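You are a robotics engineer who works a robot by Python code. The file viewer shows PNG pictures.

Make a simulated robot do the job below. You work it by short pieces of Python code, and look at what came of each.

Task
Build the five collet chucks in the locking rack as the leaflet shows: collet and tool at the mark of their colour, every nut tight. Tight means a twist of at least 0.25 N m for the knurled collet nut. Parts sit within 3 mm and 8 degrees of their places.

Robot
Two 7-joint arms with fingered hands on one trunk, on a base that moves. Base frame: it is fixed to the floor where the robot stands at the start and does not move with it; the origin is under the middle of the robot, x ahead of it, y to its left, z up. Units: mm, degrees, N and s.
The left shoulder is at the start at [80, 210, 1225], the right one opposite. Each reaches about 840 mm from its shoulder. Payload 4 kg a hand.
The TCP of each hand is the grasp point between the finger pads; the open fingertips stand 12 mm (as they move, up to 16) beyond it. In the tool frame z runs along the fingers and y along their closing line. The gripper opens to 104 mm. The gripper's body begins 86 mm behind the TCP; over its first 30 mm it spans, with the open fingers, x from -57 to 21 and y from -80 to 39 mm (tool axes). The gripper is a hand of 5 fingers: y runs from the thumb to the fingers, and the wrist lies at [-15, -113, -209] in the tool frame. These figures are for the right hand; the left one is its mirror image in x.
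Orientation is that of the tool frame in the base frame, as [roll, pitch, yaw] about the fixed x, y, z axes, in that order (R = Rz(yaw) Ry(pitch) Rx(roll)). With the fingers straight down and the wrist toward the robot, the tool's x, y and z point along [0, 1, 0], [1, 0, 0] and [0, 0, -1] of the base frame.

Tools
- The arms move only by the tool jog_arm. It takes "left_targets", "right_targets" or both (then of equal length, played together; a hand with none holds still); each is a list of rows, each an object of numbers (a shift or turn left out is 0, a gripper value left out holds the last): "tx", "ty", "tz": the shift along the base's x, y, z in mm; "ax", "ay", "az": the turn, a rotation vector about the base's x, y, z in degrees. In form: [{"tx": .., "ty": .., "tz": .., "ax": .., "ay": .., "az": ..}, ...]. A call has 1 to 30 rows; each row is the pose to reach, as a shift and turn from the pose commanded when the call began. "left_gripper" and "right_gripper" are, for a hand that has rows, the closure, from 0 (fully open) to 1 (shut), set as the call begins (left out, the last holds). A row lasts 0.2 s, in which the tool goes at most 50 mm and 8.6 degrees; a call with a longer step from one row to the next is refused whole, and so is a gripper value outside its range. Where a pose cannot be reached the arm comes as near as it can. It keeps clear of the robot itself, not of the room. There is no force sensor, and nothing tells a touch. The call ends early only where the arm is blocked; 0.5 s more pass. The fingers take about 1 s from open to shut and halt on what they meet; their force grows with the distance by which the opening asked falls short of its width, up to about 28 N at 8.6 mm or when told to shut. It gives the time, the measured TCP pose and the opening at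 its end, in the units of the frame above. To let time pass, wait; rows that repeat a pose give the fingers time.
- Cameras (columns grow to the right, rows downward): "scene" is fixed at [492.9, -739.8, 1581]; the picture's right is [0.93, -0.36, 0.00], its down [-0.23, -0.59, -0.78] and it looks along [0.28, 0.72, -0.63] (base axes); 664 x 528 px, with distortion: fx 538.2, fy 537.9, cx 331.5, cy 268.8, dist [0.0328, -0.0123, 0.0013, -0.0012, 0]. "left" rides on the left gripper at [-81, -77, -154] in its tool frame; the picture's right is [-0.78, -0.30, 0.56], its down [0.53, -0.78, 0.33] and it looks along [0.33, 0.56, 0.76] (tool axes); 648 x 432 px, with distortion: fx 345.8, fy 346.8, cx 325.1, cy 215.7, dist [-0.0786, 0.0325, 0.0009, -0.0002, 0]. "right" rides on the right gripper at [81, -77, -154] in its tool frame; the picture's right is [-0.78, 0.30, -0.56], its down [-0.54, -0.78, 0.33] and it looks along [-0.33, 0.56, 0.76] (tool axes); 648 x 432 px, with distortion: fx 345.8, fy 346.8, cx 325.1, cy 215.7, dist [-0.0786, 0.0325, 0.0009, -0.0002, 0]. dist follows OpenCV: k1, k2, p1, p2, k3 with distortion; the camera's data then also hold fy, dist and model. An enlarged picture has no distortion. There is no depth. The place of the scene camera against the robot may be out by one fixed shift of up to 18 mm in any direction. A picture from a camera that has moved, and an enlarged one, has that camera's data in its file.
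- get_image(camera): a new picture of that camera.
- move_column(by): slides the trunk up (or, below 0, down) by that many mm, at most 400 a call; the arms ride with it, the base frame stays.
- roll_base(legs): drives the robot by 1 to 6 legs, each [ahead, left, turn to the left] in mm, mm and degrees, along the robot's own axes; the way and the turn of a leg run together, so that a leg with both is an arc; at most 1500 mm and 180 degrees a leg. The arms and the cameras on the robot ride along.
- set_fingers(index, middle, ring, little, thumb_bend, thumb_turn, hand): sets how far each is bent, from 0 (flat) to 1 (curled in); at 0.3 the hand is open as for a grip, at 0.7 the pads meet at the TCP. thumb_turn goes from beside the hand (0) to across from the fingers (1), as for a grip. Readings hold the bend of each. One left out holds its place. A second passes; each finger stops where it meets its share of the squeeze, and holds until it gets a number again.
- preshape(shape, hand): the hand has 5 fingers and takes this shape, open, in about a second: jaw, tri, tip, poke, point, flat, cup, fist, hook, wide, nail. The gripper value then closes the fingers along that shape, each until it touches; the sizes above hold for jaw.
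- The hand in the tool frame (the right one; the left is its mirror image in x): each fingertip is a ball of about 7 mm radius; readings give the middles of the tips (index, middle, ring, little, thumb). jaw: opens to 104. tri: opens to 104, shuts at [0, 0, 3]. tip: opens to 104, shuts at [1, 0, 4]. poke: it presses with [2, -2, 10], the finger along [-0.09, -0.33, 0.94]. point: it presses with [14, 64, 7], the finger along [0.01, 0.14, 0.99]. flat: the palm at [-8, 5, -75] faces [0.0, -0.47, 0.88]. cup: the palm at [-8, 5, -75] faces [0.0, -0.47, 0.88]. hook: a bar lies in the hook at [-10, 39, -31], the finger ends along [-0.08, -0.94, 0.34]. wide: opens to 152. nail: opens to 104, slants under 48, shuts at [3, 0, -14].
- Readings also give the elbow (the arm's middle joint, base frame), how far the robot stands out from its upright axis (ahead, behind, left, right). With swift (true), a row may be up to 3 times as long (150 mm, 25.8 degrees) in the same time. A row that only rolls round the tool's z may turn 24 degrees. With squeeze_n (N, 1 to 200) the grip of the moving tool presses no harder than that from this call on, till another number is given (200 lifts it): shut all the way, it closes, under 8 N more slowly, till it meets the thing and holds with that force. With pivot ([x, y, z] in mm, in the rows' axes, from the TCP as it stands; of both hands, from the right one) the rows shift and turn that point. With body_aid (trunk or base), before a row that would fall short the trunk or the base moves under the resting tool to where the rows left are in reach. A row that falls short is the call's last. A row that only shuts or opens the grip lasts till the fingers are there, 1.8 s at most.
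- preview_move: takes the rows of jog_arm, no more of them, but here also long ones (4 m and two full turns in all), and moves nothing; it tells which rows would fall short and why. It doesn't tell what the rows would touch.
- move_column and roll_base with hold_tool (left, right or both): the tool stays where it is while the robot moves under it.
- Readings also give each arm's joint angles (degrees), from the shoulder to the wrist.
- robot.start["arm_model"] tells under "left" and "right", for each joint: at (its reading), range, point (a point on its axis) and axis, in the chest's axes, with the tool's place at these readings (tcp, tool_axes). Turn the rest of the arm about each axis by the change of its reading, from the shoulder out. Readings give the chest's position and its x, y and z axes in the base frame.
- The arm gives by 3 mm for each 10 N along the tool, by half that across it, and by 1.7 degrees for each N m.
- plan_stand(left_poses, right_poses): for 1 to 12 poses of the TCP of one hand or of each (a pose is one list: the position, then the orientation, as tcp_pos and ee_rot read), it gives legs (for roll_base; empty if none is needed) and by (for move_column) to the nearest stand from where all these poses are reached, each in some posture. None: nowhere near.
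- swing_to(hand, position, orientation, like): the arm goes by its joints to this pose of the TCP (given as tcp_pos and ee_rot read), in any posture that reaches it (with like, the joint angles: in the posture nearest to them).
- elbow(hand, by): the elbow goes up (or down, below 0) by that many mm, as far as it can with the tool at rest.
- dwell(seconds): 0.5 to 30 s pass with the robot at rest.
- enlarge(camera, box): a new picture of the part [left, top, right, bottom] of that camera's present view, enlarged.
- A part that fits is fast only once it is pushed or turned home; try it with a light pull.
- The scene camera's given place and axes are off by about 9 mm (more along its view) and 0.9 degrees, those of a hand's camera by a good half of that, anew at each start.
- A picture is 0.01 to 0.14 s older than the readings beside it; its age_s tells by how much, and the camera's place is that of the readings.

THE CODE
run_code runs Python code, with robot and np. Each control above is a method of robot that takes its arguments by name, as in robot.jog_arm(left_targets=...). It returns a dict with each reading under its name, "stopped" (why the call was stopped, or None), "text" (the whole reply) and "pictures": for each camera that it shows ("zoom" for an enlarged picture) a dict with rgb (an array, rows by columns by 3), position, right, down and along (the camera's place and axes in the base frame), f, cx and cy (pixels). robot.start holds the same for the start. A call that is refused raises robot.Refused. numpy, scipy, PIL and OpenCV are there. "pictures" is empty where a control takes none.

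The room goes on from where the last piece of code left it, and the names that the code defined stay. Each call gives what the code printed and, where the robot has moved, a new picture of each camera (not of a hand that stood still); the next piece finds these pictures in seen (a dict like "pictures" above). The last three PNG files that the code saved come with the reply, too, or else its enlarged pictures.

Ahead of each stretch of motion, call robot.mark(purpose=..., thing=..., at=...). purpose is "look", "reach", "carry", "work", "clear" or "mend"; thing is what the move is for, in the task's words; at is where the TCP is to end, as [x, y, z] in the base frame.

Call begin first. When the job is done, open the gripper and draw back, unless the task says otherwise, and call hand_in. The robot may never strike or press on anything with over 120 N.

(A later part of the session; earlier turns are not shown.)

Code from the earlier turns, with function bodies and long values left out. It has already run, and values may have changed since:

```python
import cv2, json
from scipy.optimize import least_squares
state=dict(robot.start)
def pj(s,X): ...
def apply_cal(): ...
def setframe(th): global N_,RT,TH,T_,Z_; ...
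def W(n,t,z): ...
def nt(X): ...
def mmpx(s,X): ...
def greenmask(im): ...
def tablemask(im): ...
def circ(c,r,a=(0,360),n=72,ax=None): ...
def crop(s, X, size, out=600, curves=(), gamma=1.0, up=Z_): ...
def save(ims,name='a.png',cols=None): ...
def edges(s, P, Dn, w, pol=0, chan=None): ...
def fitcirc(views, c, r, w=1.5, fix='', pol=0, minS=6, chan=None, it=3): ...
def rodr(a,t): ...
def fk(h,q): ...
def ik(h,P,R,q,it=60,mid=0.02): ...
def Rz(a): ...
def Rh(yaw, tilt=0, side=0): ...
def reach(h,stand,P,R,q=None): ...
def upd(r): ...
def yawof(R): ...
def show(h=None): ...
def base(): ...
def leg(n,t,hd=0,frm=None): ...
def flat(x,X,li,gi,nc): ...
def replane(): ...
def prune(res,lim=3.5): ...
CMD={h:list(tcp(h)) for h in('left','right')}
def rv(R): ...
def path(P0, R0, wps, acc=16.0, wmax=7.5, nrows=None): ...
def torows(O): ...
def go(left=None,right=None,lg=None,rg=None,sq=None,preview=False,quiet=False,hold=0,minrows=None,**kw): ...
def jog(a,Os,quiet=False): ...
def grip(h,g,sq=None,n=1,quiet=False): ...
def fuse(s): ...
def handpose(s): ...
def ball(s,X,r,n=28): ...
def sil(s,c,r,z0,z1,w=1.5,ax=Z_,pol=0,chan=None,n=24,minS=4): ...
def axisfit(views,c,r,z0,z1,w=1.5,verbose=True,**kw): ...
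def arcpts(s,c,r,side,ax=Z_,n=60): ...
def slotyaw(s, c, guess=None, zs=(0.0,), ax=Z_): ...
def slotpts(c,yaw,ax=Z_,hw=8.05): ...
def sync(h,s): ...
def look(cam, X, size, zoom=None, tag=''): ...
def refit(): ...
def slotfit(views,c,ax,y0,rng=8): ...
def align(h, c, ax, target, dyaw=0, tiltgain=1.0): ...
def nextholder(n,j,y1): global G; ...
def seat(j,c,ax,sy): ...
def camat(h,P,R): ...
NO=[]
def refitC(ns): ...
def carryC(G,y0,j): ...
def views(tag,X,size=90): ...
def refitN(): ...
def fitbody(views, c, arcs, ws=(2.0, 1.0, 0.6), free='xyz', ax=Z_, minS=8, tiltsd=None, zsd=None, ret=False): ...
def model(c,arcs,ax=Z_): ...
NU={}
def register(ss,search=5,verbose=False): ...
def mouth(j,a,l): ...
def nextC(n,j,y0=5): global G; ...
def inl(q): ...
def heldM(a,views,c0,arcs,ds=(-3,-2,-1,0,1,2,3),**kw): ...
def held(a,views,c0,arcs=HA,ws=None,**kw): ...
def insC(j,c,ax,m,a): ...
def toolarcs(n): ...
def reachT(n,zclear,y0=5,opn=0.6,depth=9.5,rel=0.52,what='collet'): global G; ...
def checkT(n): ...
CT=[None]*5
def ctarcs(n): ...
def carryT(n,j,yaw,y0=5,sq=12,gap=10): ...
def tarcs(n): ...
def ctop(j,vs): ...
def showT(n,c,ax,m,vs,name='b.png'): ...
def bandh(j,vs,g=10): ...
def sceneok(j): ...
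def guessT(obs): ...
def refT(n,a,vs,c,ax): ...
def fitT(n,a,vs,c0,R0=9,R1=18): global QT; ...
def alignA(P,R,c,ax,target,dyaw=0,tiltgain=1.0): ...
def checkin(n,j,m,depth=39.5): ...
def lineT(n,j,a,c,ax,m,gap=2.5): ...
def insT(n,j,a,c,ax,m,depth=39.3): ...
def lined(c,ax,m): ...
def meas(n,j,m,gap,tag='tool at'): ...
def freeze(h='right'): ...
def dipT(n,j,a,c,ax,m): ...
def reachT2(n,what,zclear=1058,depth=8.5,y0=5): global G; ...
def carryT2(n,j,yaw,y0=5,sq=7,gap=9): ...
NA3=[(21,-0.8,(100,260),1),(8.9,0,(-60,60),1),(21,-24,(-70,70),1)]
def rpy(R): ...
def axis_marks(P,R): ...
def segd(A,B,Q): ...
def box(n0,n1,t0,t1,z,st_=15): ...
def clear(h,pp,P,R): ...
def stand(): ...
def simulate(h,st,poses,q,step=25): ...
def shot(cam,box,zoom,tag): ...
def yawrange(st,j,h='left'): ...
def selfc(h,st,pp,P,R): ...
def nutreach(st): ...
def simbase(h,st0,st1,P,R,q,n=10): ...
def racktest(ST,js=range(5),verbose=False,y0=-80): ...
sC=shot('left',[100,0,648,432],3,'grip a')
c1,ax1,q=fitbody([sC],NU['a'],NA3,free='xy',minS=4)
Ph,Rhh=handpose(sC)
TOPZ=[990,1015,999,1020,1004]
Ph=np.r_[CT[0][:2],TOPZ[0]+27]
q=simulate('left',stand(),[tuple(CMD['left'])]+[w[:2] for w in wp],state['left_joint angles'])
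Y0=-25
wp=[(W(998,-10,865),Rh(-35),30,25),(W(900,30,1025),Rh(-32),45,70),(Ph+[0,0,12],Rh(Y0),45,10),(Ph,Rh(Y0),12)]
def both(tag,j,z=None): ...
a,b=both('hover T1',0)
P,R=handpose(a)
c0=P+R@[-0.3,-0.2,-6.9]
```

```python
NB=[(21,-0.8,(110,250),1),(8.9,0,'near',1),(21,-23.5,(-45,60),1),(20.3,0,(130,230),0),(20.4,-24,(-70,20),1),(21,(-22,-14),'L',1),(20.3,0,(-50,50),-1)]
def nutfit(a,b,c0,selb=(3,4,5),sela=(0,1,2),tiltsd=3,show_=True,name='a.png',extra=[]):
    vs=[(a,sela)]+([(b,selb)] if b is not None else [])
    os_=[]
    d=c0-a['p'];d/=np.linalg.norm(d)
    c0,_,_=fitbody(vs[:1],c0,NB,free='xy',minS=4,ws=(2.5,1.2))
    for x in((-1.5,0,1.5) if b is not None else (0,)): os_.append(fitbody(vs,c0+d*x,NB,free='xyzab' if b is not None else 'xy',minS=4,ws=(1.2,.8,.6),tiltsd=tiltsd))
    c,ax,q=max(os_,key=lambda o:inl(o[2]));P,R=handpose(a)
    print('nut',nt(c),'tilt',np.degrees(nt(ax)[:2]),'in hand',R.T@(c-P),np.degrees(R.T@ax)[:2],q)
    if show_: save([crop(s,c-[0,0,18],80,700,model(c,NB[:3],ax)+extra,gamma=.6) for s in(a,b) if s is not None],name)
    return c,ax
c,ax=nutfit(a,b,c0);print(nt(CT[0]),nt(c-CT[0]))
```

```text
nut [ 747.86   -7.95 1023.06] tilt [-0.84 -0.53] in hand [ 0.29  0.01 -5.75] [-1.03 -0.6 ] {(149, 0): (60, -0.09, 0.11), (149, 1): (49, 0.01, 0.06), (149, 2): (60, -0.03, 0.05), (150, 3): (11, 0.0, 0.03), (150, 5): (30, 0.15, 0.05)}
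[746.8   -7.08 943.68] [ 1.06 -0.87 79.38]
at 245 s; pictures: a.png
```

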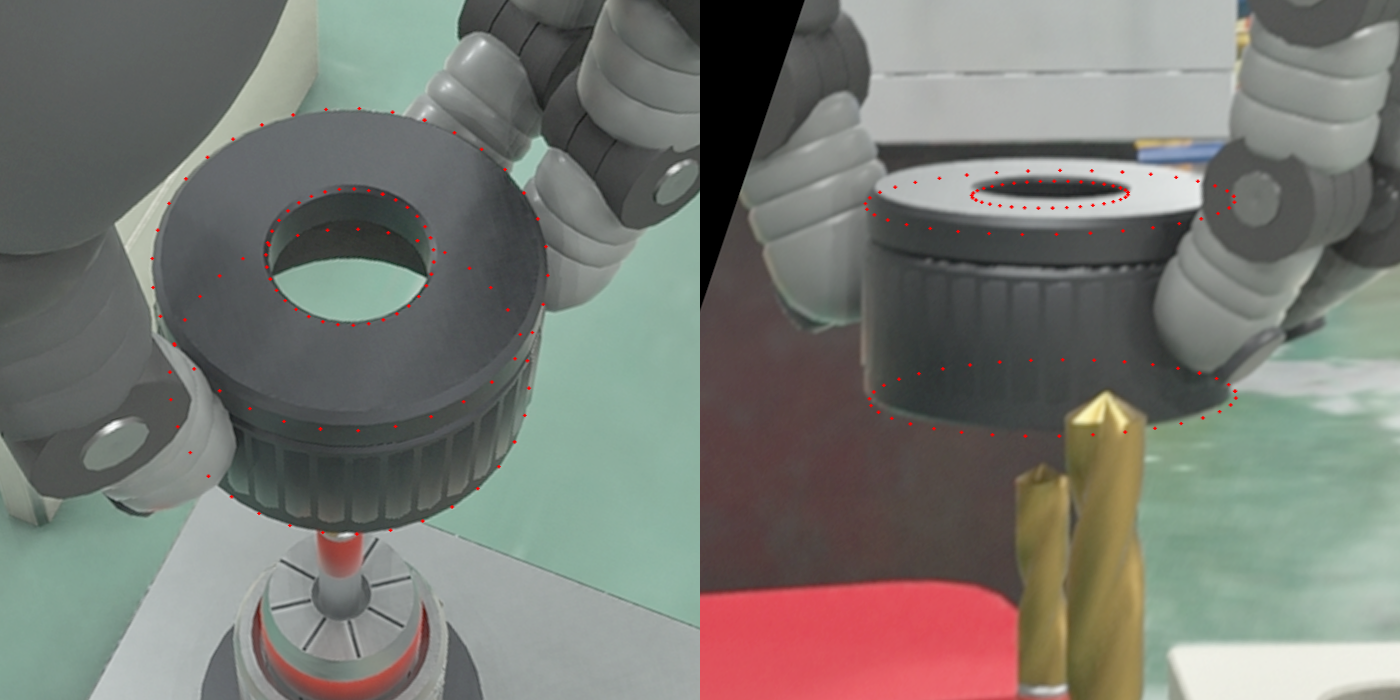

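```python
from scipy.ndimage import map_coordinates, gaussian_filter1d
def mpts(s,c,ax,A,n=40):
    if A[2] in('L','R'):
        e=np.cross(c-s['p'],ax);e/=np.linalg.norm(e);e=e*(1 if A[2]=='R' else -1);return c+np.linspace(*A[1],n//2)[:,None]*ax+A[0]*e,np.tile(e,(n//2,1)),np.tile(ax,(n//2,1))
    P,D=arcpts(s,c+A[1]*ax,A[0],A[2],ax,n);return P,D,np.cross(ax,D)
def rapid(views,c,ax=Z_,ws=(2,1.2,.7,.5),free='xyzab',tiltsd=3,minS=3,zsd=None):
    x=np.r_[c,ax[0]/ax[2]*30,ax[1]/ax[2]*30];x0=x.copy();fi=[i for i,k in enumerate('xyzab') if k in free]
    AX=lambda y:np.array([y[3]/30,y[4]/30,1])/np.linalg.norm([y[3]/30,y[4]/30,1])
    for w in ws:
        E=[]
        for s,arcs in views:
            if 'g' not in s: s['g']=cv2.GaussianBlur((255*(s['img'].astype(np.float32).mean(2)/255)**.7),(0,0),0.7)
            k=s['f']/np.linalg.norm(x[:3]-s['p'])
            for j,A in enumerate(arcs):
                P,D,Tn=mpts(s,x[:3],AX(x),A);u=pj(s,P);t=pj(s,P+.1*Tn)-u;nn=np.c_[t[:,1],-t[:,0]];nn/=np.linalg.norm(nn,axis=1)[:,None];nn*=np.sign(((pj(s,P+.1*D)-u)*nn).sum(1))[:,None]
                o=np.arange(-w*k-1,w*k+1.01,.25);Q=u[:,None]+o[None,:,None]*nn[:,None];g=np.gradient(gaussian_filter1d(map_coordinates(s['g'],[Q[...,1],Q[...,0]],order=1),2,axis=1),axis=1)*4
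                g=abs(g) if A[3]==0 else g*A[3];g=g[:,4:-4];o=o[4:-4];i=g.argmax(1);ok=(g.max(1)>minS*.4)&(i>0)&(i<len(o)-1)
                if ok.sum()>3: E.append((s,A,(s['id'],j),ok,(u+o[i][:,None]*nn)[ok],nn[ok],k))
        def parts(y): return [((m-pj(s,mpts(s,y[:3],AX(y),A)[0][ok]))*nn).sum(1)/k for s,A,_,ok,m,nn,k in E]
        def f(q):
            y=x.copy();y[fi]=q;ex=list((y[3:]-x0[3:])/(30*np.radians(tiltsd))*.2)+([(y[2]-x0[2])/zsd*.2] if zsd else [])
            return np.concatenate(parts(y)+[ex])
        x[fi]=least_squares(f,x[fi],loss='cauchy',f_scale=max(.1,w/6)).x
    return x[:3],AX(x),{e[2]:(len(o),round(float(np.median(o)),2),round(float(np.median(abs(o-np.median(o)))),2)) for e,o in zip(E,parts(x))}
NL=[(21,-0.8,(110,250),1),(8.9,0,(-80,80),1),(21,-23.5,(-45,60),1)]
NR=[(20.2,0,(100,270),-1),(20.2,0,(-90,50),-1),(8.7,0,(0,355),1),(20.4,-24,(-70,20),1),(21.4,(-22,-14),'L',1)]
c,ax,q=rapid([(a,NL),(b,NR)],c+[0,0,.8]);print(nt(c),np.degrees(nt(ax)[:2]),q)
def ov(s,c,ax,arcs): return [mpts(s,c,ax,A,24)[0] for A in arcs]
save([crop(a,c-[0,0,18],80,700,ov(a,c,ax,NL),gamma=.6),crop(b,c-[0,0,18],80,700,ov(b,c,ax,NR),gamma=.6)])
```

```text
[ 747.92   -7.91 1023.84] [ 0.89 -0.16] {(149, 0): (39, -0.27, 0.08), (149, 1): (32, -0.2, 0.16), (149, 2): (40, -0.01, 0.03), (150, 0): (34, 0.05, 0.11), (150, 1): (38, 0.01, 0.04), (150, 2): (40, -0.05, 0.07), (150, 3): (8, -0.28, 0.1)}
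at 245 s; pictures: a.png
```

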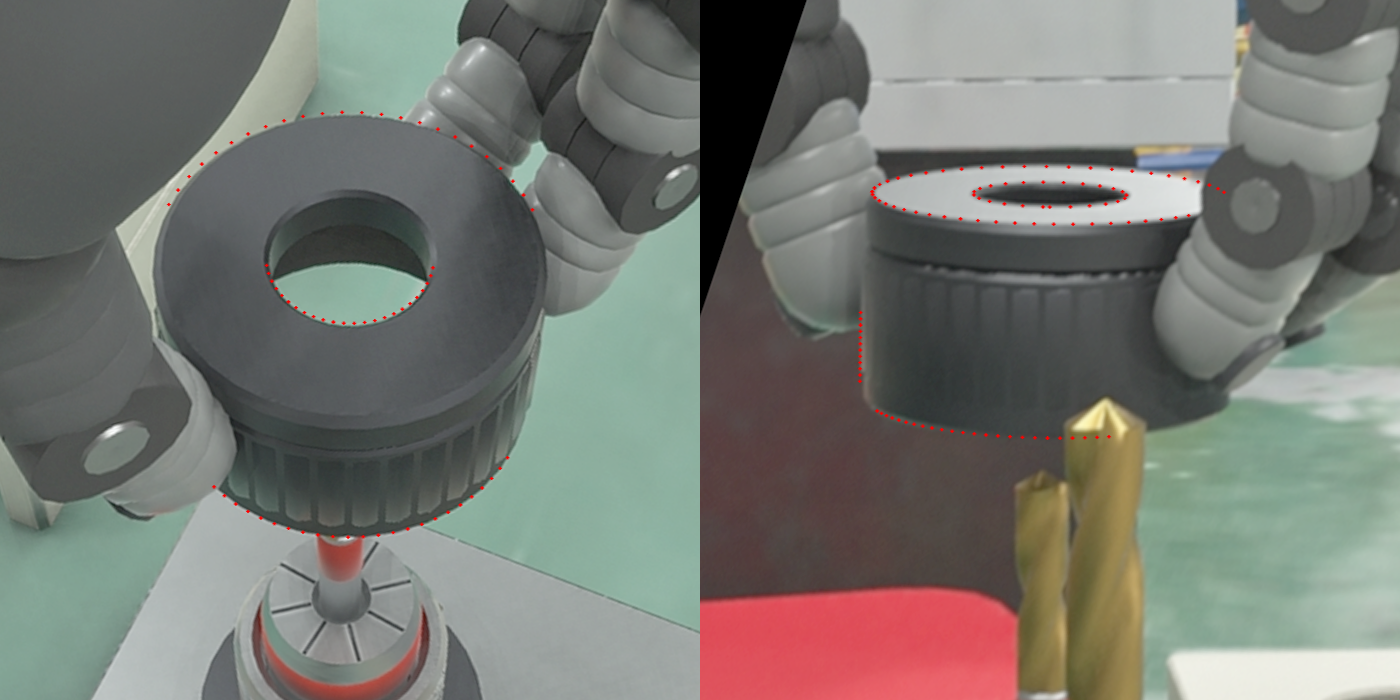

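```python
sync('left',a)
P1,R1=align('left',c,ax,np.r_[CT[0][:2],1015],tiltgain=.5);P2=P1+[0,0,958.5-1015]
r=go(left=[(P1,R1,10,4),(P2,R1,16)])
a,b=both('low T1',0);P,R=handpose(a)
c,ax,q=rapid([(a,NL),(b,NR)],P+R@[0,0,-6.5]);print('nut',nt(c),np.degrees(nt(ax)[:2]),R.T@(c-P),q);print(state['left_fingertips'],nt(CT[0]),nt(NO[0]) if 0 in NO or isinstance(NO,list) else NO)
ex=[(circ(np.r_[CT[0][:2],z],15.9),(0,255,0)) for z in(931.5,921)]
save([crop(a,c-[0,0,25],90,700,ov(a,c,ax,NL)+ex,gamma=.6),crop(b,c-[0,0,25],90,700,ov(b,c,ax,NR)+ex,gamma=.6)])
```

```text
sync left [ 0.91 -1.12  0.3 ] [-0.15  0.14 -0.12]
left rows 5 t 246.5 ntz [746.7  -4.8 951. ] ypr [-25.05  -0.4    0.2 ] err [ 0.06  2.59 -0.96] [ 0.24 -0.15  0.07] open 34.3 q [80.7, 39.6, -138.1, 131.1, -0.9, -71.7, 45.8]
matched [36, 65] [37, 63] pruned 4 table z 799.57 rack z 885.78
frame moved [0.03 0.01 0.03]
nut [745.96  -5.14 958.41] [0.26 0.12] [ 0.53 -0.   -6.47] {(151, 0): (31, -0.18, 0.14), (151, 1): (37, 0.18, 0.21), (151, 2): (39, -0.05, 0.05), (152, 0): (16, -0.04, 0.14), (152, 1): (25, -0.01, 0.18), (152, 2): (31, 0.03, 0.1), (152, 3): (17, -0.33, 0.05)}
Traceback (most recent call last):
  File "code97", line 5, in <module>
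    c,ax,q=rapid([(a,NL),(b,NR)],P+R@[0,0,-6.5]);print('nut',nt(c),np.degrees(nt(ax)[:2]),R.T@(c-P),q);print(state['left_fingertips'],nt(CT[0]),nt(NO[0]) if 0 in NO or isinstance(NO,list) else NO)
                                                                                                                                                             ^^^^^^^
ValueError: The truth value of an array with more than one element is ambiguous. Use a.any() or a.all()
at 246 s; pictures: scene, left, 1023_zoom.png, 1024_zoom.png, 1025_zoom.png
```

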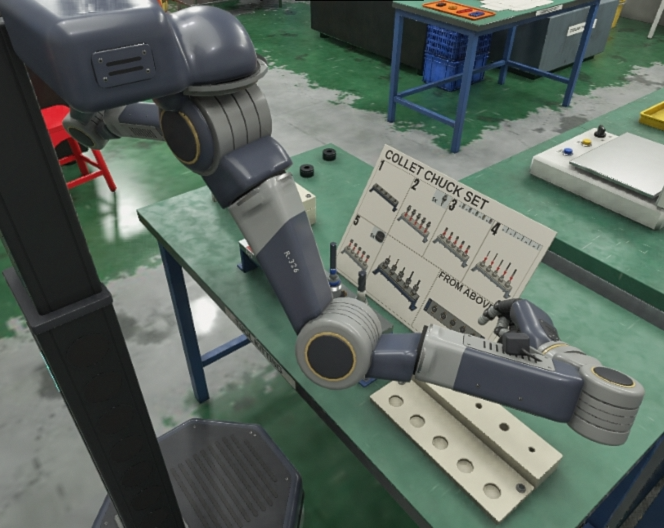

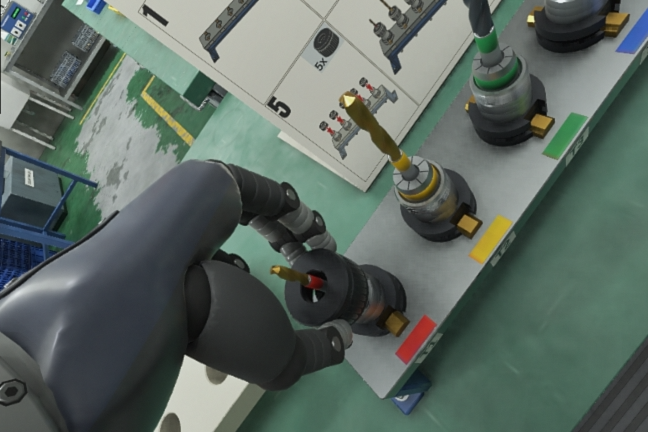

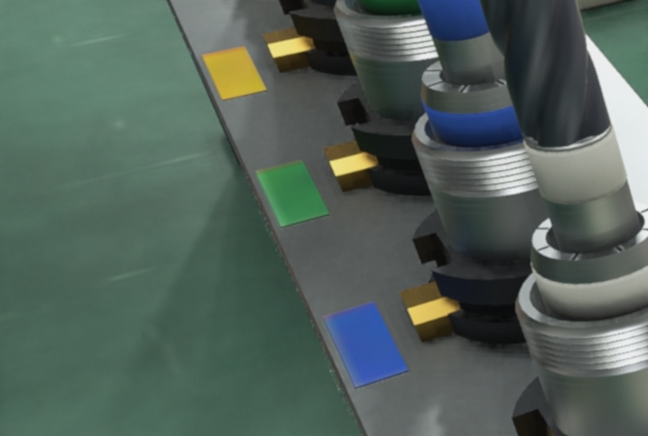

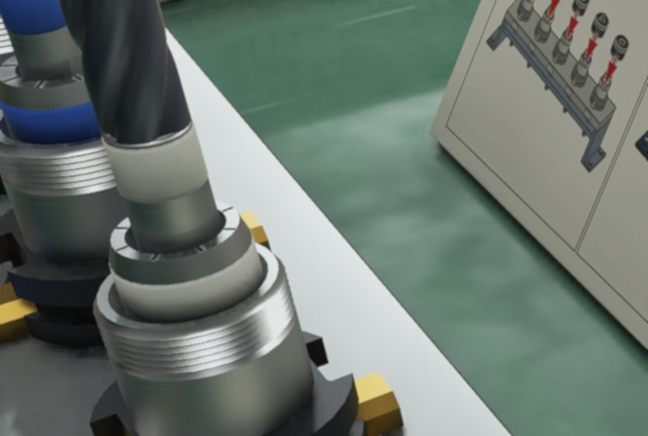

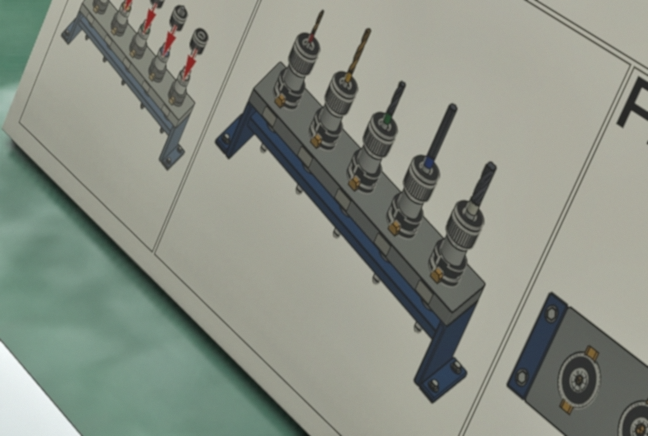

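```python
print(state['left_fingertips'],nt(CT[0]),[nt(x) for x in NO])
c,ax,q=rapid([(a,NL),(b,NR)],c);print('nut',nt(c),np.degrees(nt(ax)[:2]),R.T@(c-P),q)
ex=[(circ(np.r_[CT[0][:2],z],15.9),(0,255,0)) for z in(931.5,921)]+[(circ(np.r_[CT[0][:2],z],3,n=10),(0,255,0)) for z in(960,975,988)]
save([crop(a,c-[0,0,15],100,700,ov(a,c,ax,NL)+ex,gamma=.6),crop(b,c-[0,0,15],100,700,ov(b,c,ax,NR)+ex,gamma=.6)])
```

```text
[[-9.5, 22.8, 3.7], [8.7, 24.5, 3.9], [25.5, -4.9, -65.0], [37.3, -4.9, -71.0], [1.1, -26.5, 3.2]] [746.82  -7.05 943.7 ] [array([746.64,  -7.16, 931.52]), array([747.27, -85.58, 931.51]), array([ 746.79, -163.81,  931.51]), array([ 746.5 , -240.63,  931.5 ]), array([ 746.26, -318.82,  931.49])]
nut [746.04  -5.15 958.36] [0.37 0.06] [ 0.56  0.06 -6.42] {(151, 0): (30, -0.15, 0.08), (151, 1): (37, 0.24, 0.16), (151, 2): (39, -0.04, 0.05), (152, 0): (18, -0.05, 0.17), (152, 1): (26, -0.03, 0.09), (152, 2): (29, 0.06, 0.06), (152, 3): (17, -0.33, 0.05)}
at 246 s; pictures: a.png
```

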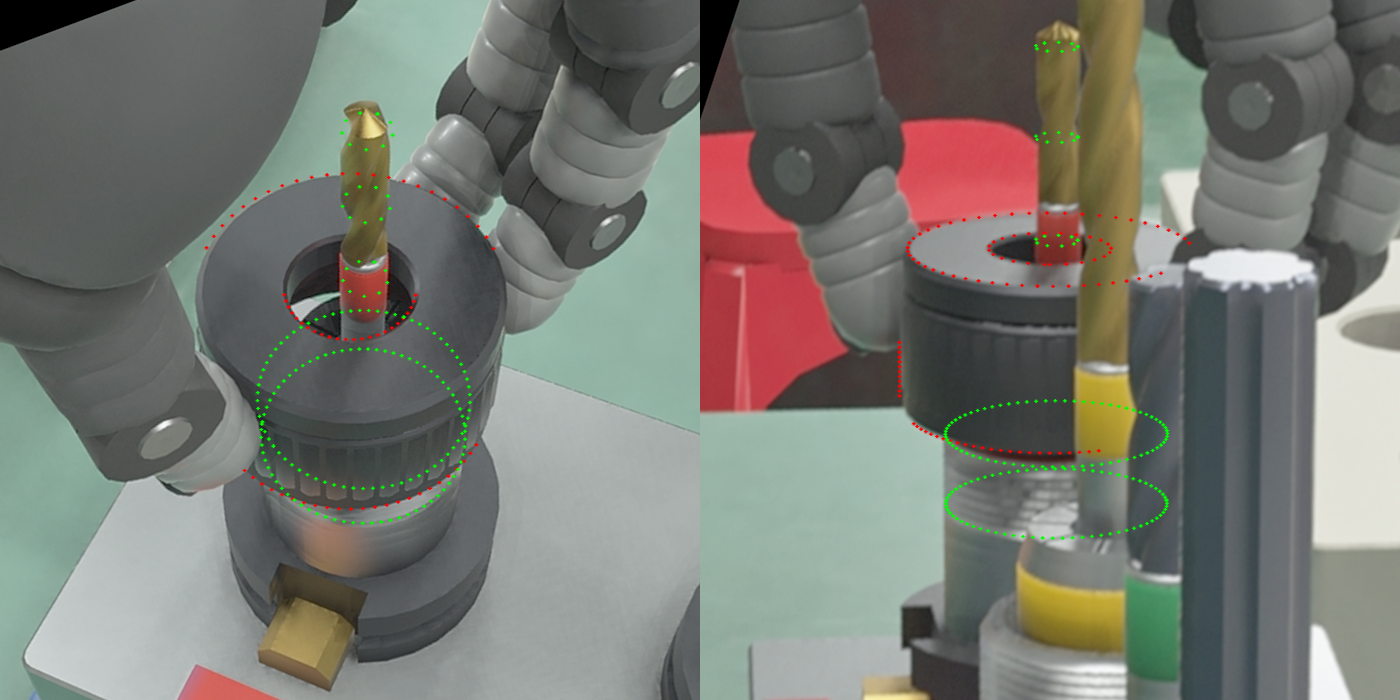

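```python
NR=[(20.2,0,(100,270),-1),(20.2,0,(-90,50),-1),(8.7,0,(0,355),1),(20.2,-23.8,(-70,20),1),(21.0,(-22,-14),'L',1)]
AXS=[np.r_[(CT[j][:2]+NO[j][:2])/2,0] for j in range(5)]
def meas(tag,j,c0=None,pic=True,NRr=None,inh=(0.4,0,-6.5),tiltsd=3):
    a,b=both(tag,j);P,R=handpose(a);NRr=NRr or NR
    c0=P+R@np.array(inh) if c0 is None else c0
    d=c0-a['p'];d/=np.linalg.norm(d);c0,_,_=rapid([(a,NL)],c0,free='xy',ws=(2.5,1.2))
    c,ax,q=max([rapid([(a,NL),(b,NRr)],c0+d*x,ws=(1.2,.8,.6,.5),tiltsd=tiltsd) for x in(-2,-1,0,1,2)],key=lambda o:inl(o[2]))
    A=np.r_[(CT[j][:2]+NO[j][:2])/2,0]
    print('nut',nt(c),'off',nt(c-A)[:2],'tilt',np.degrees(nt(ax)[:2]),'in hand',R.T@(c-P),np.degrees(R.T@ax)[:2],round(inl(q)),q);print('  tips',state['left_fingertips'][0],state['left_fingertips'][1],state['left_fingertips'][4],'hand',nt(P),yawof(R))
    ex=[(circ(A+[0,0,z],15.9,a=(90,270),n=20),(0,255,0)) for z in(921,)]
    if pic: save([crop(a,c-[0,0,15],90,700,ov(a,c,ax,NL)+ex,gamma=.6),crop(b,c-[0,0,15],90,700,ov(b,c,ax,NRr)+ex,gamma=.6)])
    return a,b,c,ax
sync('left',a)
P1,R1=align('left',c,ax,AXS[0]+[0,0,956.4],tiltgain=0)
r=go(left=[(P1+[0,0,1],R1,4,.5),(P1,R1,3)])
a,b,c,ax=meas('nose T1',0)
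```

```text
sync left [-0.85  1.77 -0.02] [ 0.27 -0.13 -0.04]
left rows 1 t 246.9 ntz [745.88  -8.21 951.1 ] ypr [-25.15  -0.3    0.3 ] err [-0.6  -0.63  1.12] [0.1  0.03 0.01] open 34.0 q [80.2, 38.8, -138.0, 130.6, -1.3, -72.0, 45.9]
matched [35, 64] [37, 63] pruned 3 table z 799.55 rack z 885.75
frame moved [-0.01 -0.   -0.02]
nut [746.49  -7.54 956.6 ] off [-0.23 -0.43] tilt [-0.13 -0.88] in hand [ 0.66 -0.2  -6.49] [-0.58  0.57] 130 {(153, 0): (33, -0.17, 0.1), (153, 1): (28, 0.07, 0.18), (153, 2): (39, -0.03, 0.04), (154, 0): (23, 0.01, 0.05), (154, 1): (24, -0.07, 0.12), (154, 2): (31, 0.02, 0.09), (154, 3): (17, 0.06, 0.04), (154, 4): (6, -0.2, 0.05)}
  tips [-9.5, 22.8, 3.7] [8.7, 24.5, 3.9] [1.1, -26.5, 3.2] hand [746.44  -8.21 950.11] [-25.12  -0.31   0.28]
at 247 s; pictures: scene, a.png
```

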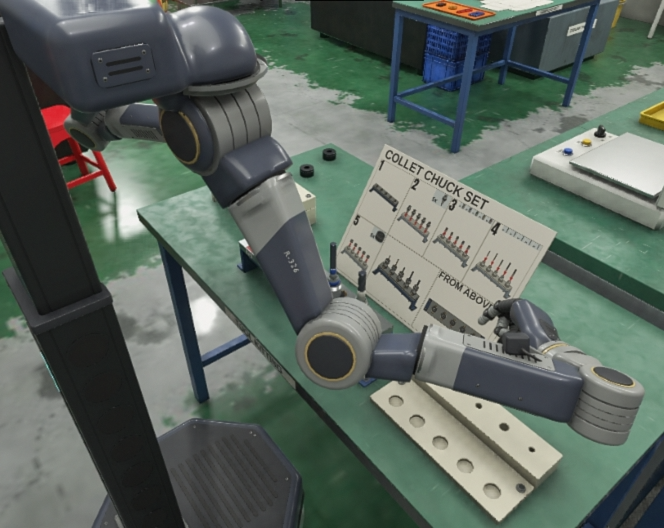

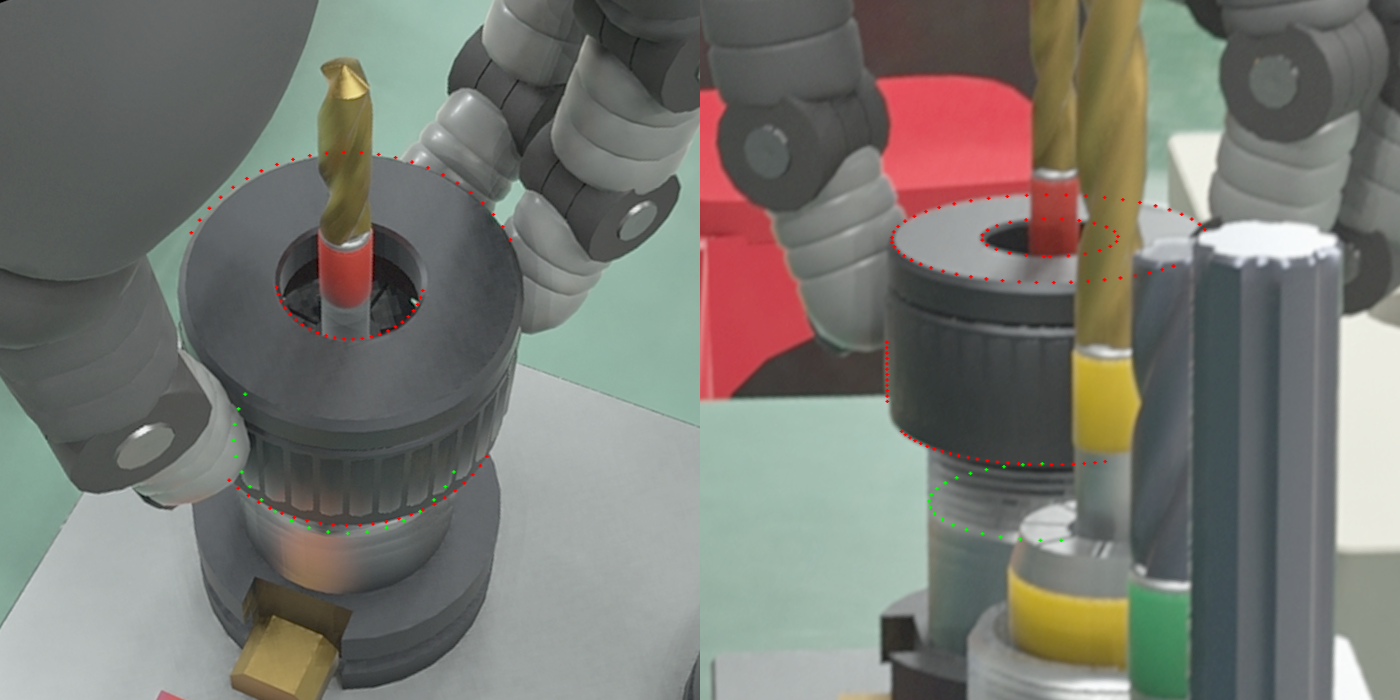

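```python
sync('left',a)
P1,R1=align('left',c,ax,AXS[0]+[0,0,952.6],tiltgain=0)
r=go(left=[(P1,R1,2.2)],minrows=2)
a,b,c,ax=meas('thread T1',0)
```

```text
sync left [-0.05 -0.63  0.13] [0.07 0.03 0.04]
left rows 2 t 247.6 ntz [746.27  -7.28 947.9 ] ypr [-25.15  -0.5    0.2 ] err [-0.42  0.49  1.79] [-0.15 -0.14 -0.04] open 34.3 q [80.3, 39.2, -138.4, 130.2, -1.5, -71.1, 46.2]
matched [38, 66] [39, 64] pruned 4 table z 799.59 rack z 885.80
frame moved [0.01 0.03 0.04]
nut [746.58  -6.99 955.48] off [-0.14  0.09] tilt [0.26 0.04] in hand [ 1.01 -0.32 -7.1 ] [0.34 0.77] 127 {(155, 0): (33, -0.2, 0.09), (155, 1): (39, 0.09, 0.23), (155, 2): (40, -0.03, 0.03), (156, 0): (27, 0.0, 0.09), (156, 1): (24, -0.07, 0.08), (156, 2): (24, -0.03, 0.06), (156, 3): (37, 0.09, 0.23), (156, 4): (14, -0.26, 0.1)}
  tips [-9.7, 22.3, 3.4] [9.5, 24.1, 3.1] [1.1, -26.5, 3.2] hand [746.51  -8.05 948.38] [-25.17  -0.55   0.19]
at 248 s; pictures: scene, a.png
```

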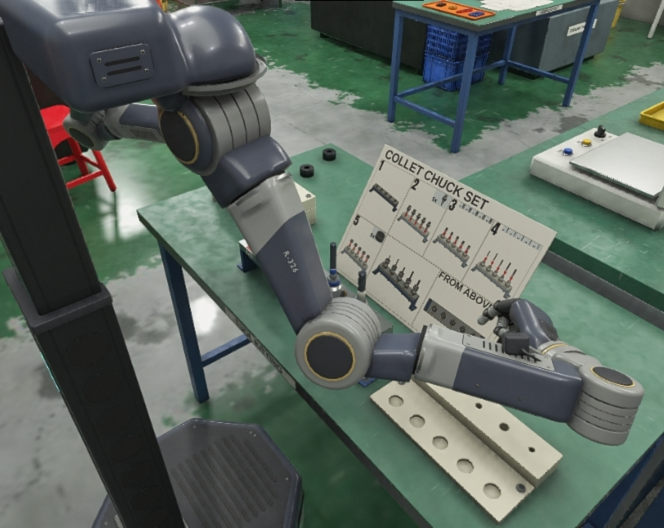

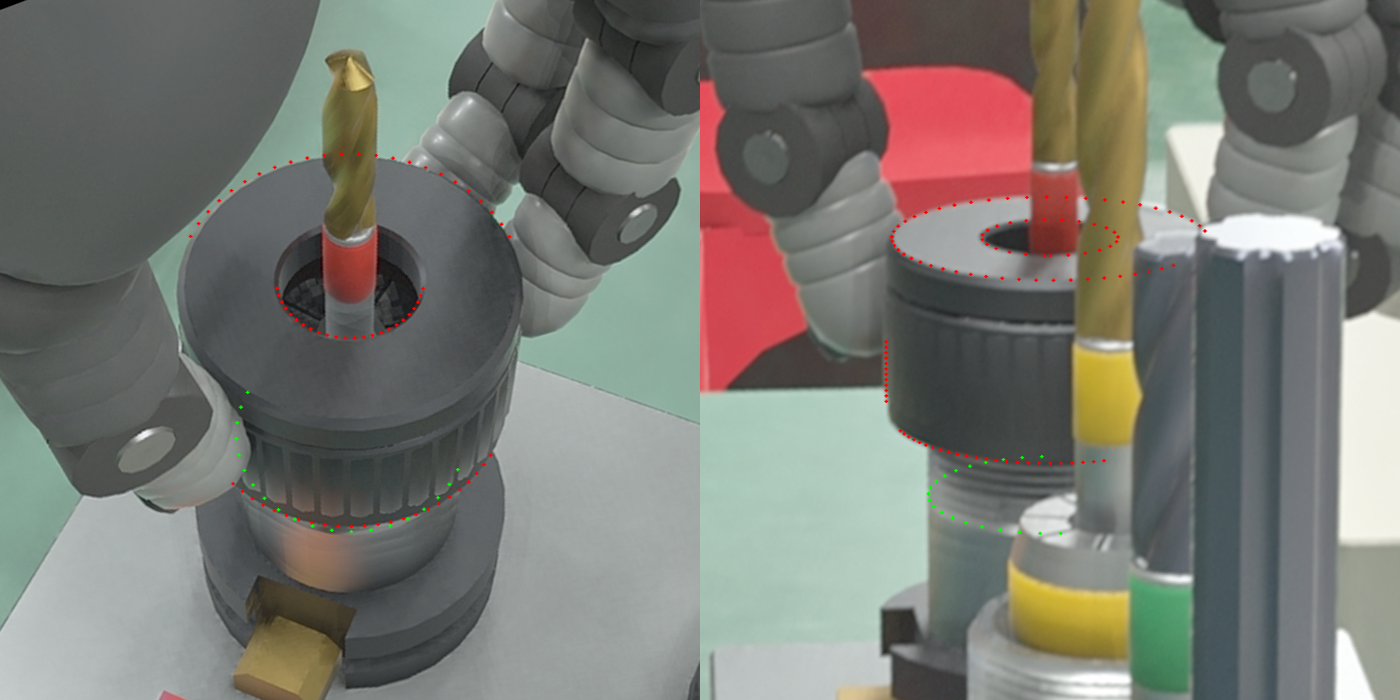

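```python
def rollrows(ang,piv=None,dz=0,step=24,d=np.zeros(3),ease=True):
    # roll about the vertical through piv (offset from the TCP, base axes); eased at both ends
    n=int(np.ceil(abs(ang)/step+(0.9 if ease else 0)));w=np.ones(n)
    if ease and n>2:
        w[0]=w[-1]=max(.55,min(1,(abs(ang)/step-(n-2))/2))
    u=np.cumsum(w)/w.sum();piv=np.zeros(3) if piv is None else np.array(piv)
    return np.array([np.r_[piv-Rz(ang*x)@piv+(np.array(d)+[0,0,dz])*x,0,0,ang*x] for x in u])
print(state["left joints allow a turn about the tool's z of"])
piv=(c-handpose(a)[0])*[1,1,0];print(piv)
O=rollrows(-240,piv);print(O.round(1))
r=robot.preview_move(left_targets=torows(O));print(r['text'])
q=simulate('left',stand(),[(CMD['left'][0],Rh(y)) for y in range(-25,-270,-30)],state['left_joint angles'])
```

```text
[60.0, -60.0]
[-0.24  1.03  0.  ]
[[  -0.2   -0.     0.     0.     0.   -13.1]
 [  -0.7    0.1    0.     0.     0.   -36.8]
 [  -1.     0.3    0.     0.     0.   -60.6]
 [  -1.2    0.7    0.     0.     0.   -84.4]
 [  -1.3    1.1    0.     0.     0.  -108.1]
 [  -1.2    1.5    0.     0.     0.  -131.9]
 [  -0.9    1.9    0.     0.     0.  -155.6]
 [  -0.5    2.1    0.     0.     0.  -179.4]
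 [  -0.     2.1    0.     0.     0.  -203.2]
 [   0.4    1.9    0.     0.     0.  -226.9]
 [   0.5    1.8    0.     0.     0.  -240. ]]
every row is in reach
left fingertips at the last pose, as now bent (base frame): [[718.0, 234.0, 942.0], [701.0, 229.0, 943.0], [697.0, 195.0, 1011.0], [686.0, 191.0, 1017.0], [727.0, 185.0, 942.0]]
   [747.  -8. 946.] [-55.   0.   0.] err 0 [  64.   64. -128.  126.   29.  -45.   29.] elbow [ 633.  384. 1202.] (51, 'wrist', 'tools')
   [747.  -8. 946.] [-85.   0.   0.] err 0 [  48.   84. -129.  117.   77.  -22.  -18.] elbow [ 712.  364. 1305.] (51, 'wrist', 'tools')
   [747.  -8. 946.] [-115.    0.    0.] err 0 [  49.   72. -114.  106.  100.  -53.  -67.] elbow [ 701.  358. 1234.] (51, 'wrist', 'tools')
   [747.  -8. 946.] [-145.    0.    0.] err 0 [  39.   64. -103.   96.  101.  -78.  -90.] elbow [ 725.  316. 1196.] (51, 'wrist', 'tools')
   [747.  -8. 946.] [-175.    0.    0.] err 0 [  26.   67. -102.   89.  102.  -91. -110.] elbow [ 767.  268. 1207.] (51, 'wrist', 'tools')
   [747.  -8. 946.] [155.   0.   0.] err 0 [  14.   72. -106.   86.  102.  -97. -130.] elbow [ 800.  217. 1236.] (33, 'wrist', 'tools')
   [747.  -8. 946.] [125.   0.   0.] err 0 [   4.   78. -113.   89.   98.  -99. -148.] elbow [ 818.  170. 1266.] (16, 'wrist', 'tools')
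   [747.  -8. 946.] [95.  0.  0.] err 0 [  -3.   83. -120.   96.   90.  -97. -163.] elbow [ 824.  131. 1294.] (12, 'wrist', 'tools')
at 248 s; pictures: scene
```

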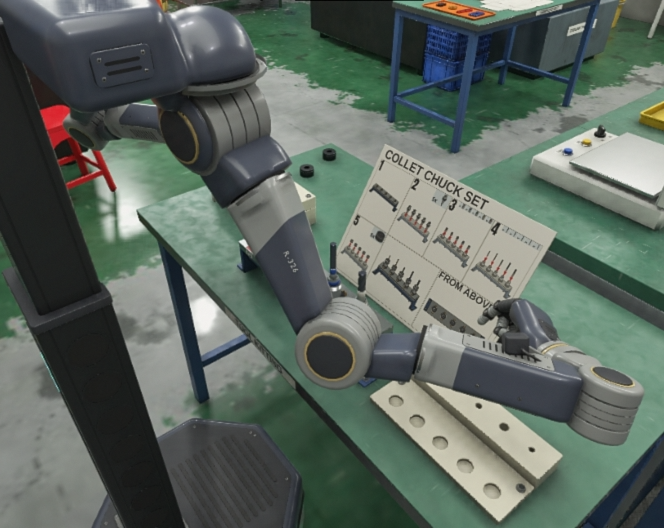

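```python
robot.mark(purpose='work',thing='collet nut',at=[float(x) for x in CMD['left'][0]])
def roll(ang,piv=None,dz=0,step=24,d=np.zeros(3),g=None,sq=None,pre=0,quiet=False):
    O=rollrows(ang,piv,dz,step,d)
    if pre: O=np.vstack([np.zeros((pre,6)),O])
    a={'left_targets':torows(O)}
    if g is not None: a['left_gripper']=g
    if sq is not None: a['squeeze_n']=sq
    return jog(a,{'left':O},quiet)
r=roll(-90,piv,step=12)
a,b,c,ax=meas('turn1 T1',0,c0=AXS[0]+[0,0,955.2])
print(state["left joints allow a turn about the tool's z of"],nt(state['left_elbow']))
```

```text
left rows 9 t 249.9 ntz [746.77  -7.33 948.  ] ypr [-114.95   -0.6     0.2 ] err [ 1.08 -0.68  1.89] [-0.23  0.19  0.16] open 33.8 q [45.0, 81.0, -120.6, 107.4, 109.9, -43.0, -70.1]
matched [12, 66] [13, 65] pruned 2 table z 799.71 rack z 885.92
frame moved [ 0.12 -0.03  0.12]
nut [747.32  -8.1  954.22] off [ 0.49 -1.  ] tilt [ 1.79 -0.89] in hand [ 1.5  -0.04 -6.36] [2.2  0.68] 114 {(157, 0): (40, -0.03, 0.08), (157, 1): (34, 0.03, 0.18), (157, 2): (39, -0.01, 0.06), (158, 0): (9, -0.01, 0.17), (158, 1): (16, -0.02, 0.18), (158, 2): (17, -0.25, 0.17), (158, 3): (24, -0.01, 0.06), (158, 4): (8, -0.27, 0.05)}
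  tips [-9.4, 23.2, 4.4] [7.5, 24.1, 2.2] [1.1, -26.5, 3.2] hand [745.93  -7.58 947.85] [-114.96   -0.64    0.2 ]
[170.0, -20.0] [ 725.15  353.51 1280.  ]
at 250 s; pictures: scene, left, a.png
```

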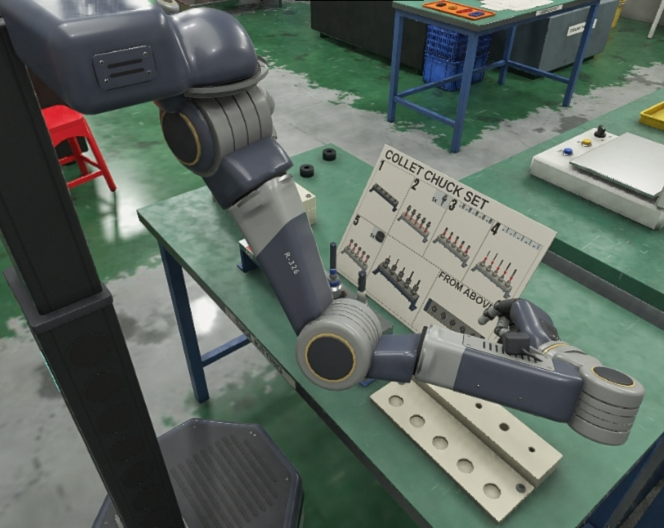

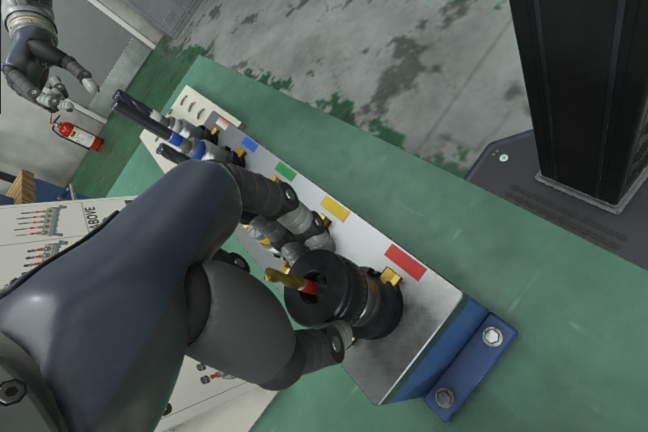

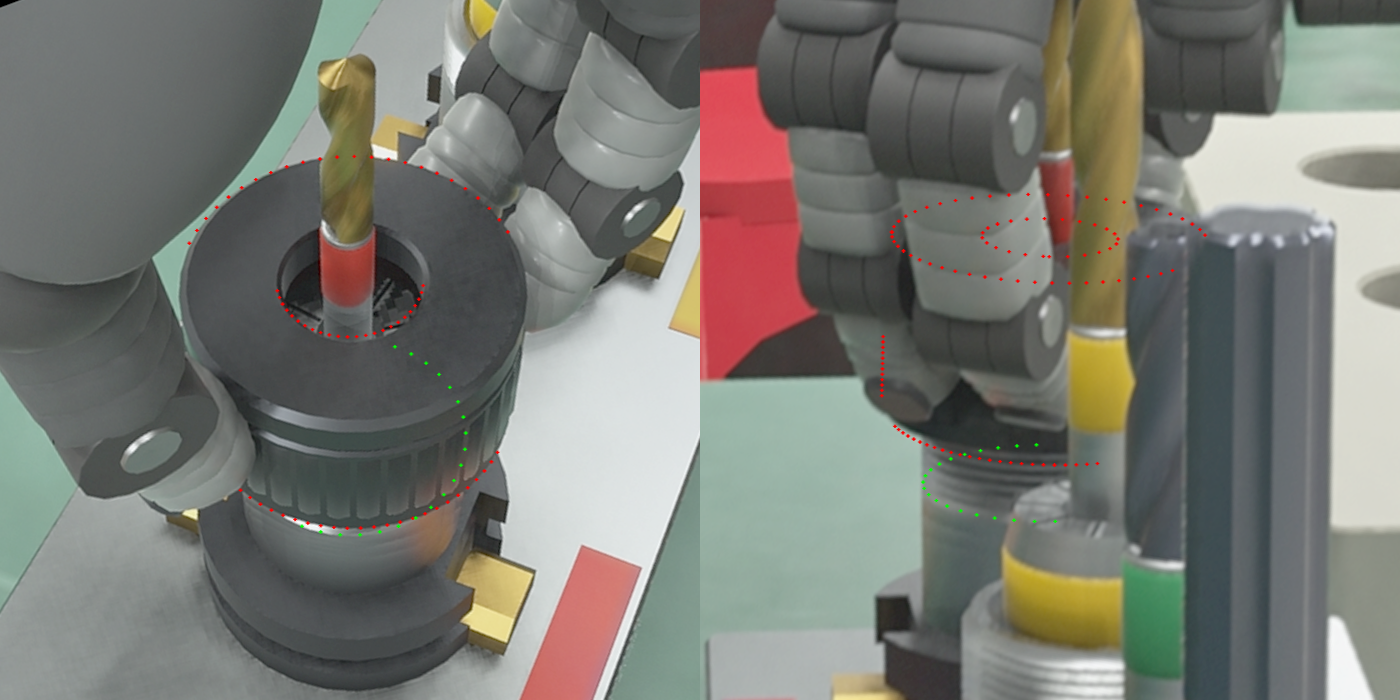

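```python
piv=(AXS[0]-handpose(a)[0])*[1,1,0];print(piv)
r=roll(-90,piv*.7,step=20,dz=-.3)
a,b,c,ax=meas('turn2 T1',0,c0=AXS[0]+[0,0,954.8])
print(state["left joints allow a turn about the tool's z of"],nt(state['left_elbow']))
```

```text
[ 0.63  0.68 -0.  ]
left rows 6 t 251.5 ntz [746.82  -6.82 947.6 ] ypr [154.95  -0.7    0.2 ] err [ 0.9  -1.06  1.79] [0.23 0.32 0.06] open 33.9 q [10.9, 80.4, -114.4, 87.3, 110.8, -89.1, -131.7]
matched [9, 67] [10, 65] pruned 1 table z 799.67 rack z 885.87
frame moved [-0.03  0.04 -0.03]
nut [746.44  -7.16 954.87] off [-0.35 -0.12] tilt [0.12 0.13] in hand [ 0.45 -0.47 -7.41] [-0.    0.65] 144 {(159, 0): (34, -0.31, 0.07), (159, 1): (33, -0.0, 0.04), (159, 2): (36, -0.04, 0.03), (160, 0): (26, -0.06, 0.15), (160, 1): (33, -0.01, 0.11), (160, 2): (27, -0.02, 0.06), (160, 3): (20, 0.02, 0.06), (160, 4): (11, -0.4, 0.1)}
  tips [-9.4, 23.2, 4.4] [7.5, 24.1, 2.2] [0.5, -26.3, 2.6] hand [746.12  -6.53 947.46] [154.87  -0.7    0.17]
[80.0, -110.0] [ 819.74  206.31 1279.1 ]
at 251 s; pictures: scene, left, a.png
```

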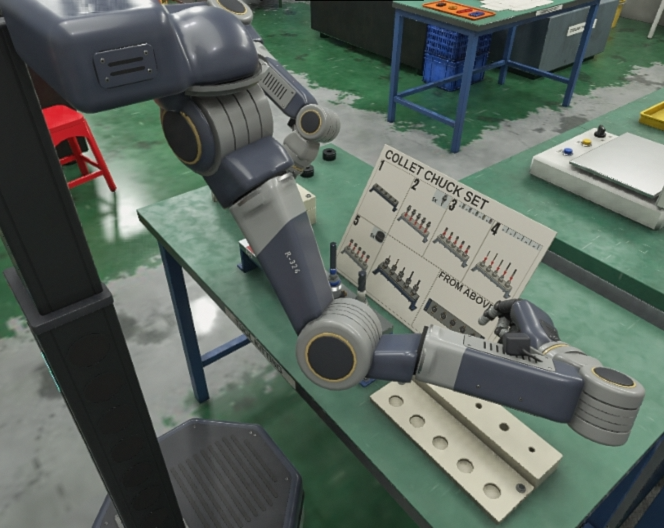

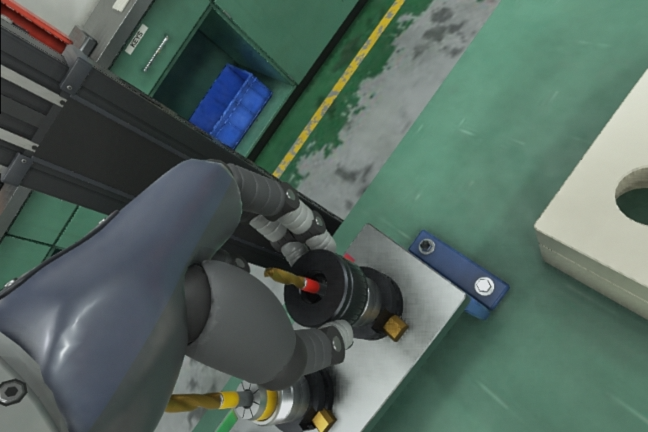

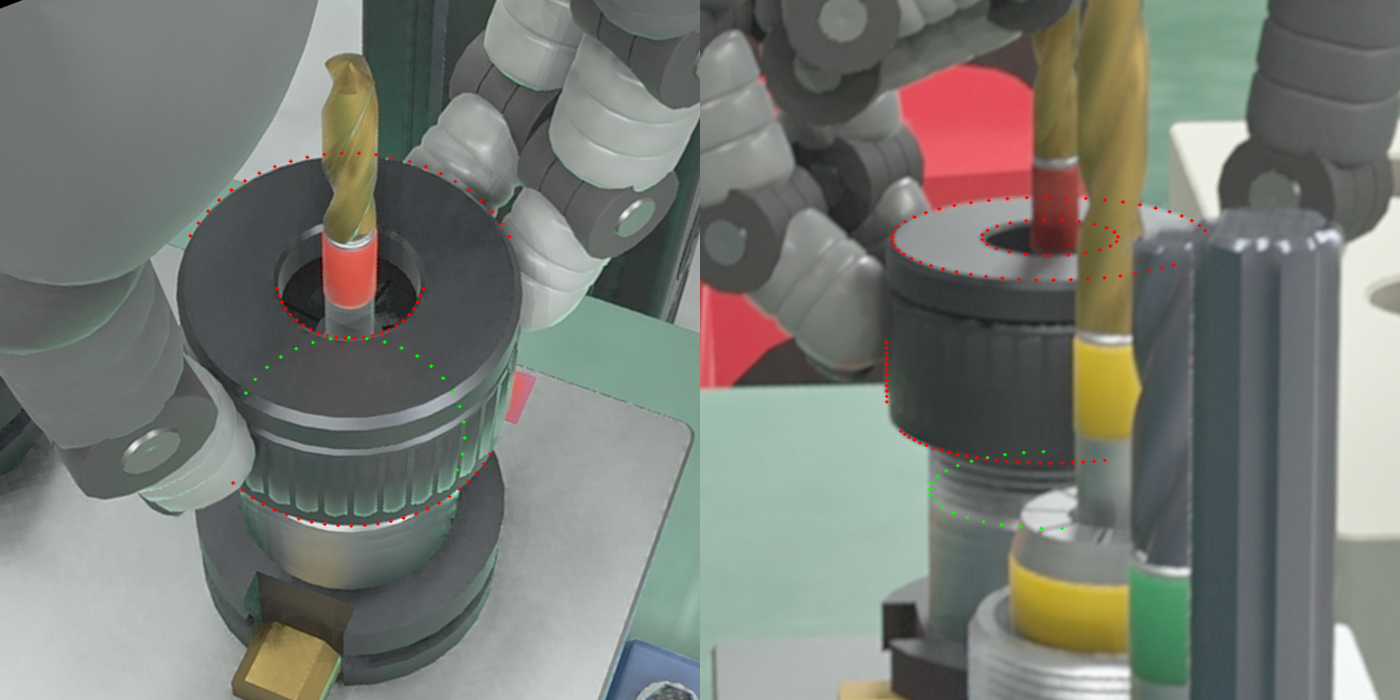

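```python
r=roll(-60,None,step=22,dz=-.2,d=W(0.3,-0.4,0))
print(state["left joints allow a turn about the tool's z of"],nt(state['left_elbow']),state['left_fingertips'])
O=rollrows(240);r=robot.preview_move(left_targets=torows(O));print(r['text'])
q=simulate('left',stand(),[(CMD['left'][0],Rh(y)) for y in range(-265,-20,30)],state['left_joint angles'])
s=shot('right',[0,0,300,260],4,'clr');register([s]);apply_cal();save([crop(s,CT[0]+[0,0,70],300,800,gamma=.7)])
```

```text
left rows 4 t 252.7 ntz [747.15  -7.13 948.  ] ypr [94.85 -0.3   0.4 ] err [ 0.92 -0.97  2.39] [-0.02  0.12 -0.03] open 33.7 q [-4.4, 84.3, -121.0, 96.5, 91.8, -95.6, -162.7]
[20.0, -170.0] [ 825.7   123.06 1303.  ] [[-9.4, 23.2, 4.4], [7.5, 24.1, 2.2], [25.8, -3.6, -64.6], [37.3, -4.9, -71.0], [-1.1, -25.6, 2.6]]
every row is in reach
left fingertips at the last pose, as now bent (base frame): [[738.0, 197.0, 941.0], [742.0, 214.0, 942.0], [716.0, 235.0, 1010.0], [717.0, 247.0, 1016.0], [691.0, 212.0, 942.0]]
   [746.  -6. 946.] [125.   0.   0.] err 0 [   4.   79. -115.   89.   99.  -97. -148.] elbow [ 819.  167. 1276.] (12, 'wrist', 'tools')
   [746.  -6. 946.] [155.   0.   0.] err 0 [  13.   74. -109.   86.  104.  -94. -131.] elbow [ 804.  215. 1250.] (18, 'wrist', 'tools')
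   [746.  -6. 946.] [-175.    0.    0.] err 0 [  25.   69. -105.   89.  105.  -88. -112.] elbow [ 772.  268. 1224.] (37, 'wrist', 'tools')
   [746.  -6. 946.] [-145.    0.    0.] err 0 [  39.   63. -103.   96.  100.  -79.  -90.] elbow [ 721.  317. 1194.] (50, 'wrist', 'tools')
   [746.  -6. 946.] [-115.    0.    0.] err 0 [  55.   56. -105.  105.   87.  -69.  -66.] elbow [ 654.  348. 1162.] (50, 'wrist', 'tools')
   [746.  -6. 946.] [-85.   0.   0.] err 0 [  70.   51. -114.  116.   66.  -59.  -37.] elbow [ 587.  360. 1140.] (51, 'wrist', 'tools')
   [746.  -6. 946.] [-55.   0.   0.] err 0 [  80.   47. -127.  125.   33.  -55.    5.] elbow [ 548.  357. 1128.] (51, 'wrist', 'tools')
   [746.  -6. 946.] [-25.   0.   0.] err 0 [  73.   44. -136.  129.    1.  -70.   53.] elbow [ 574.  344. 1119.] (52, 'wrist', 'tools')
matched [64] [64] pruned 1 table z 799.67 rack z 885.87
frame moved [-0.   -0.05 -0.  ]
at 253 s; pictures: scene, left, a.png
```

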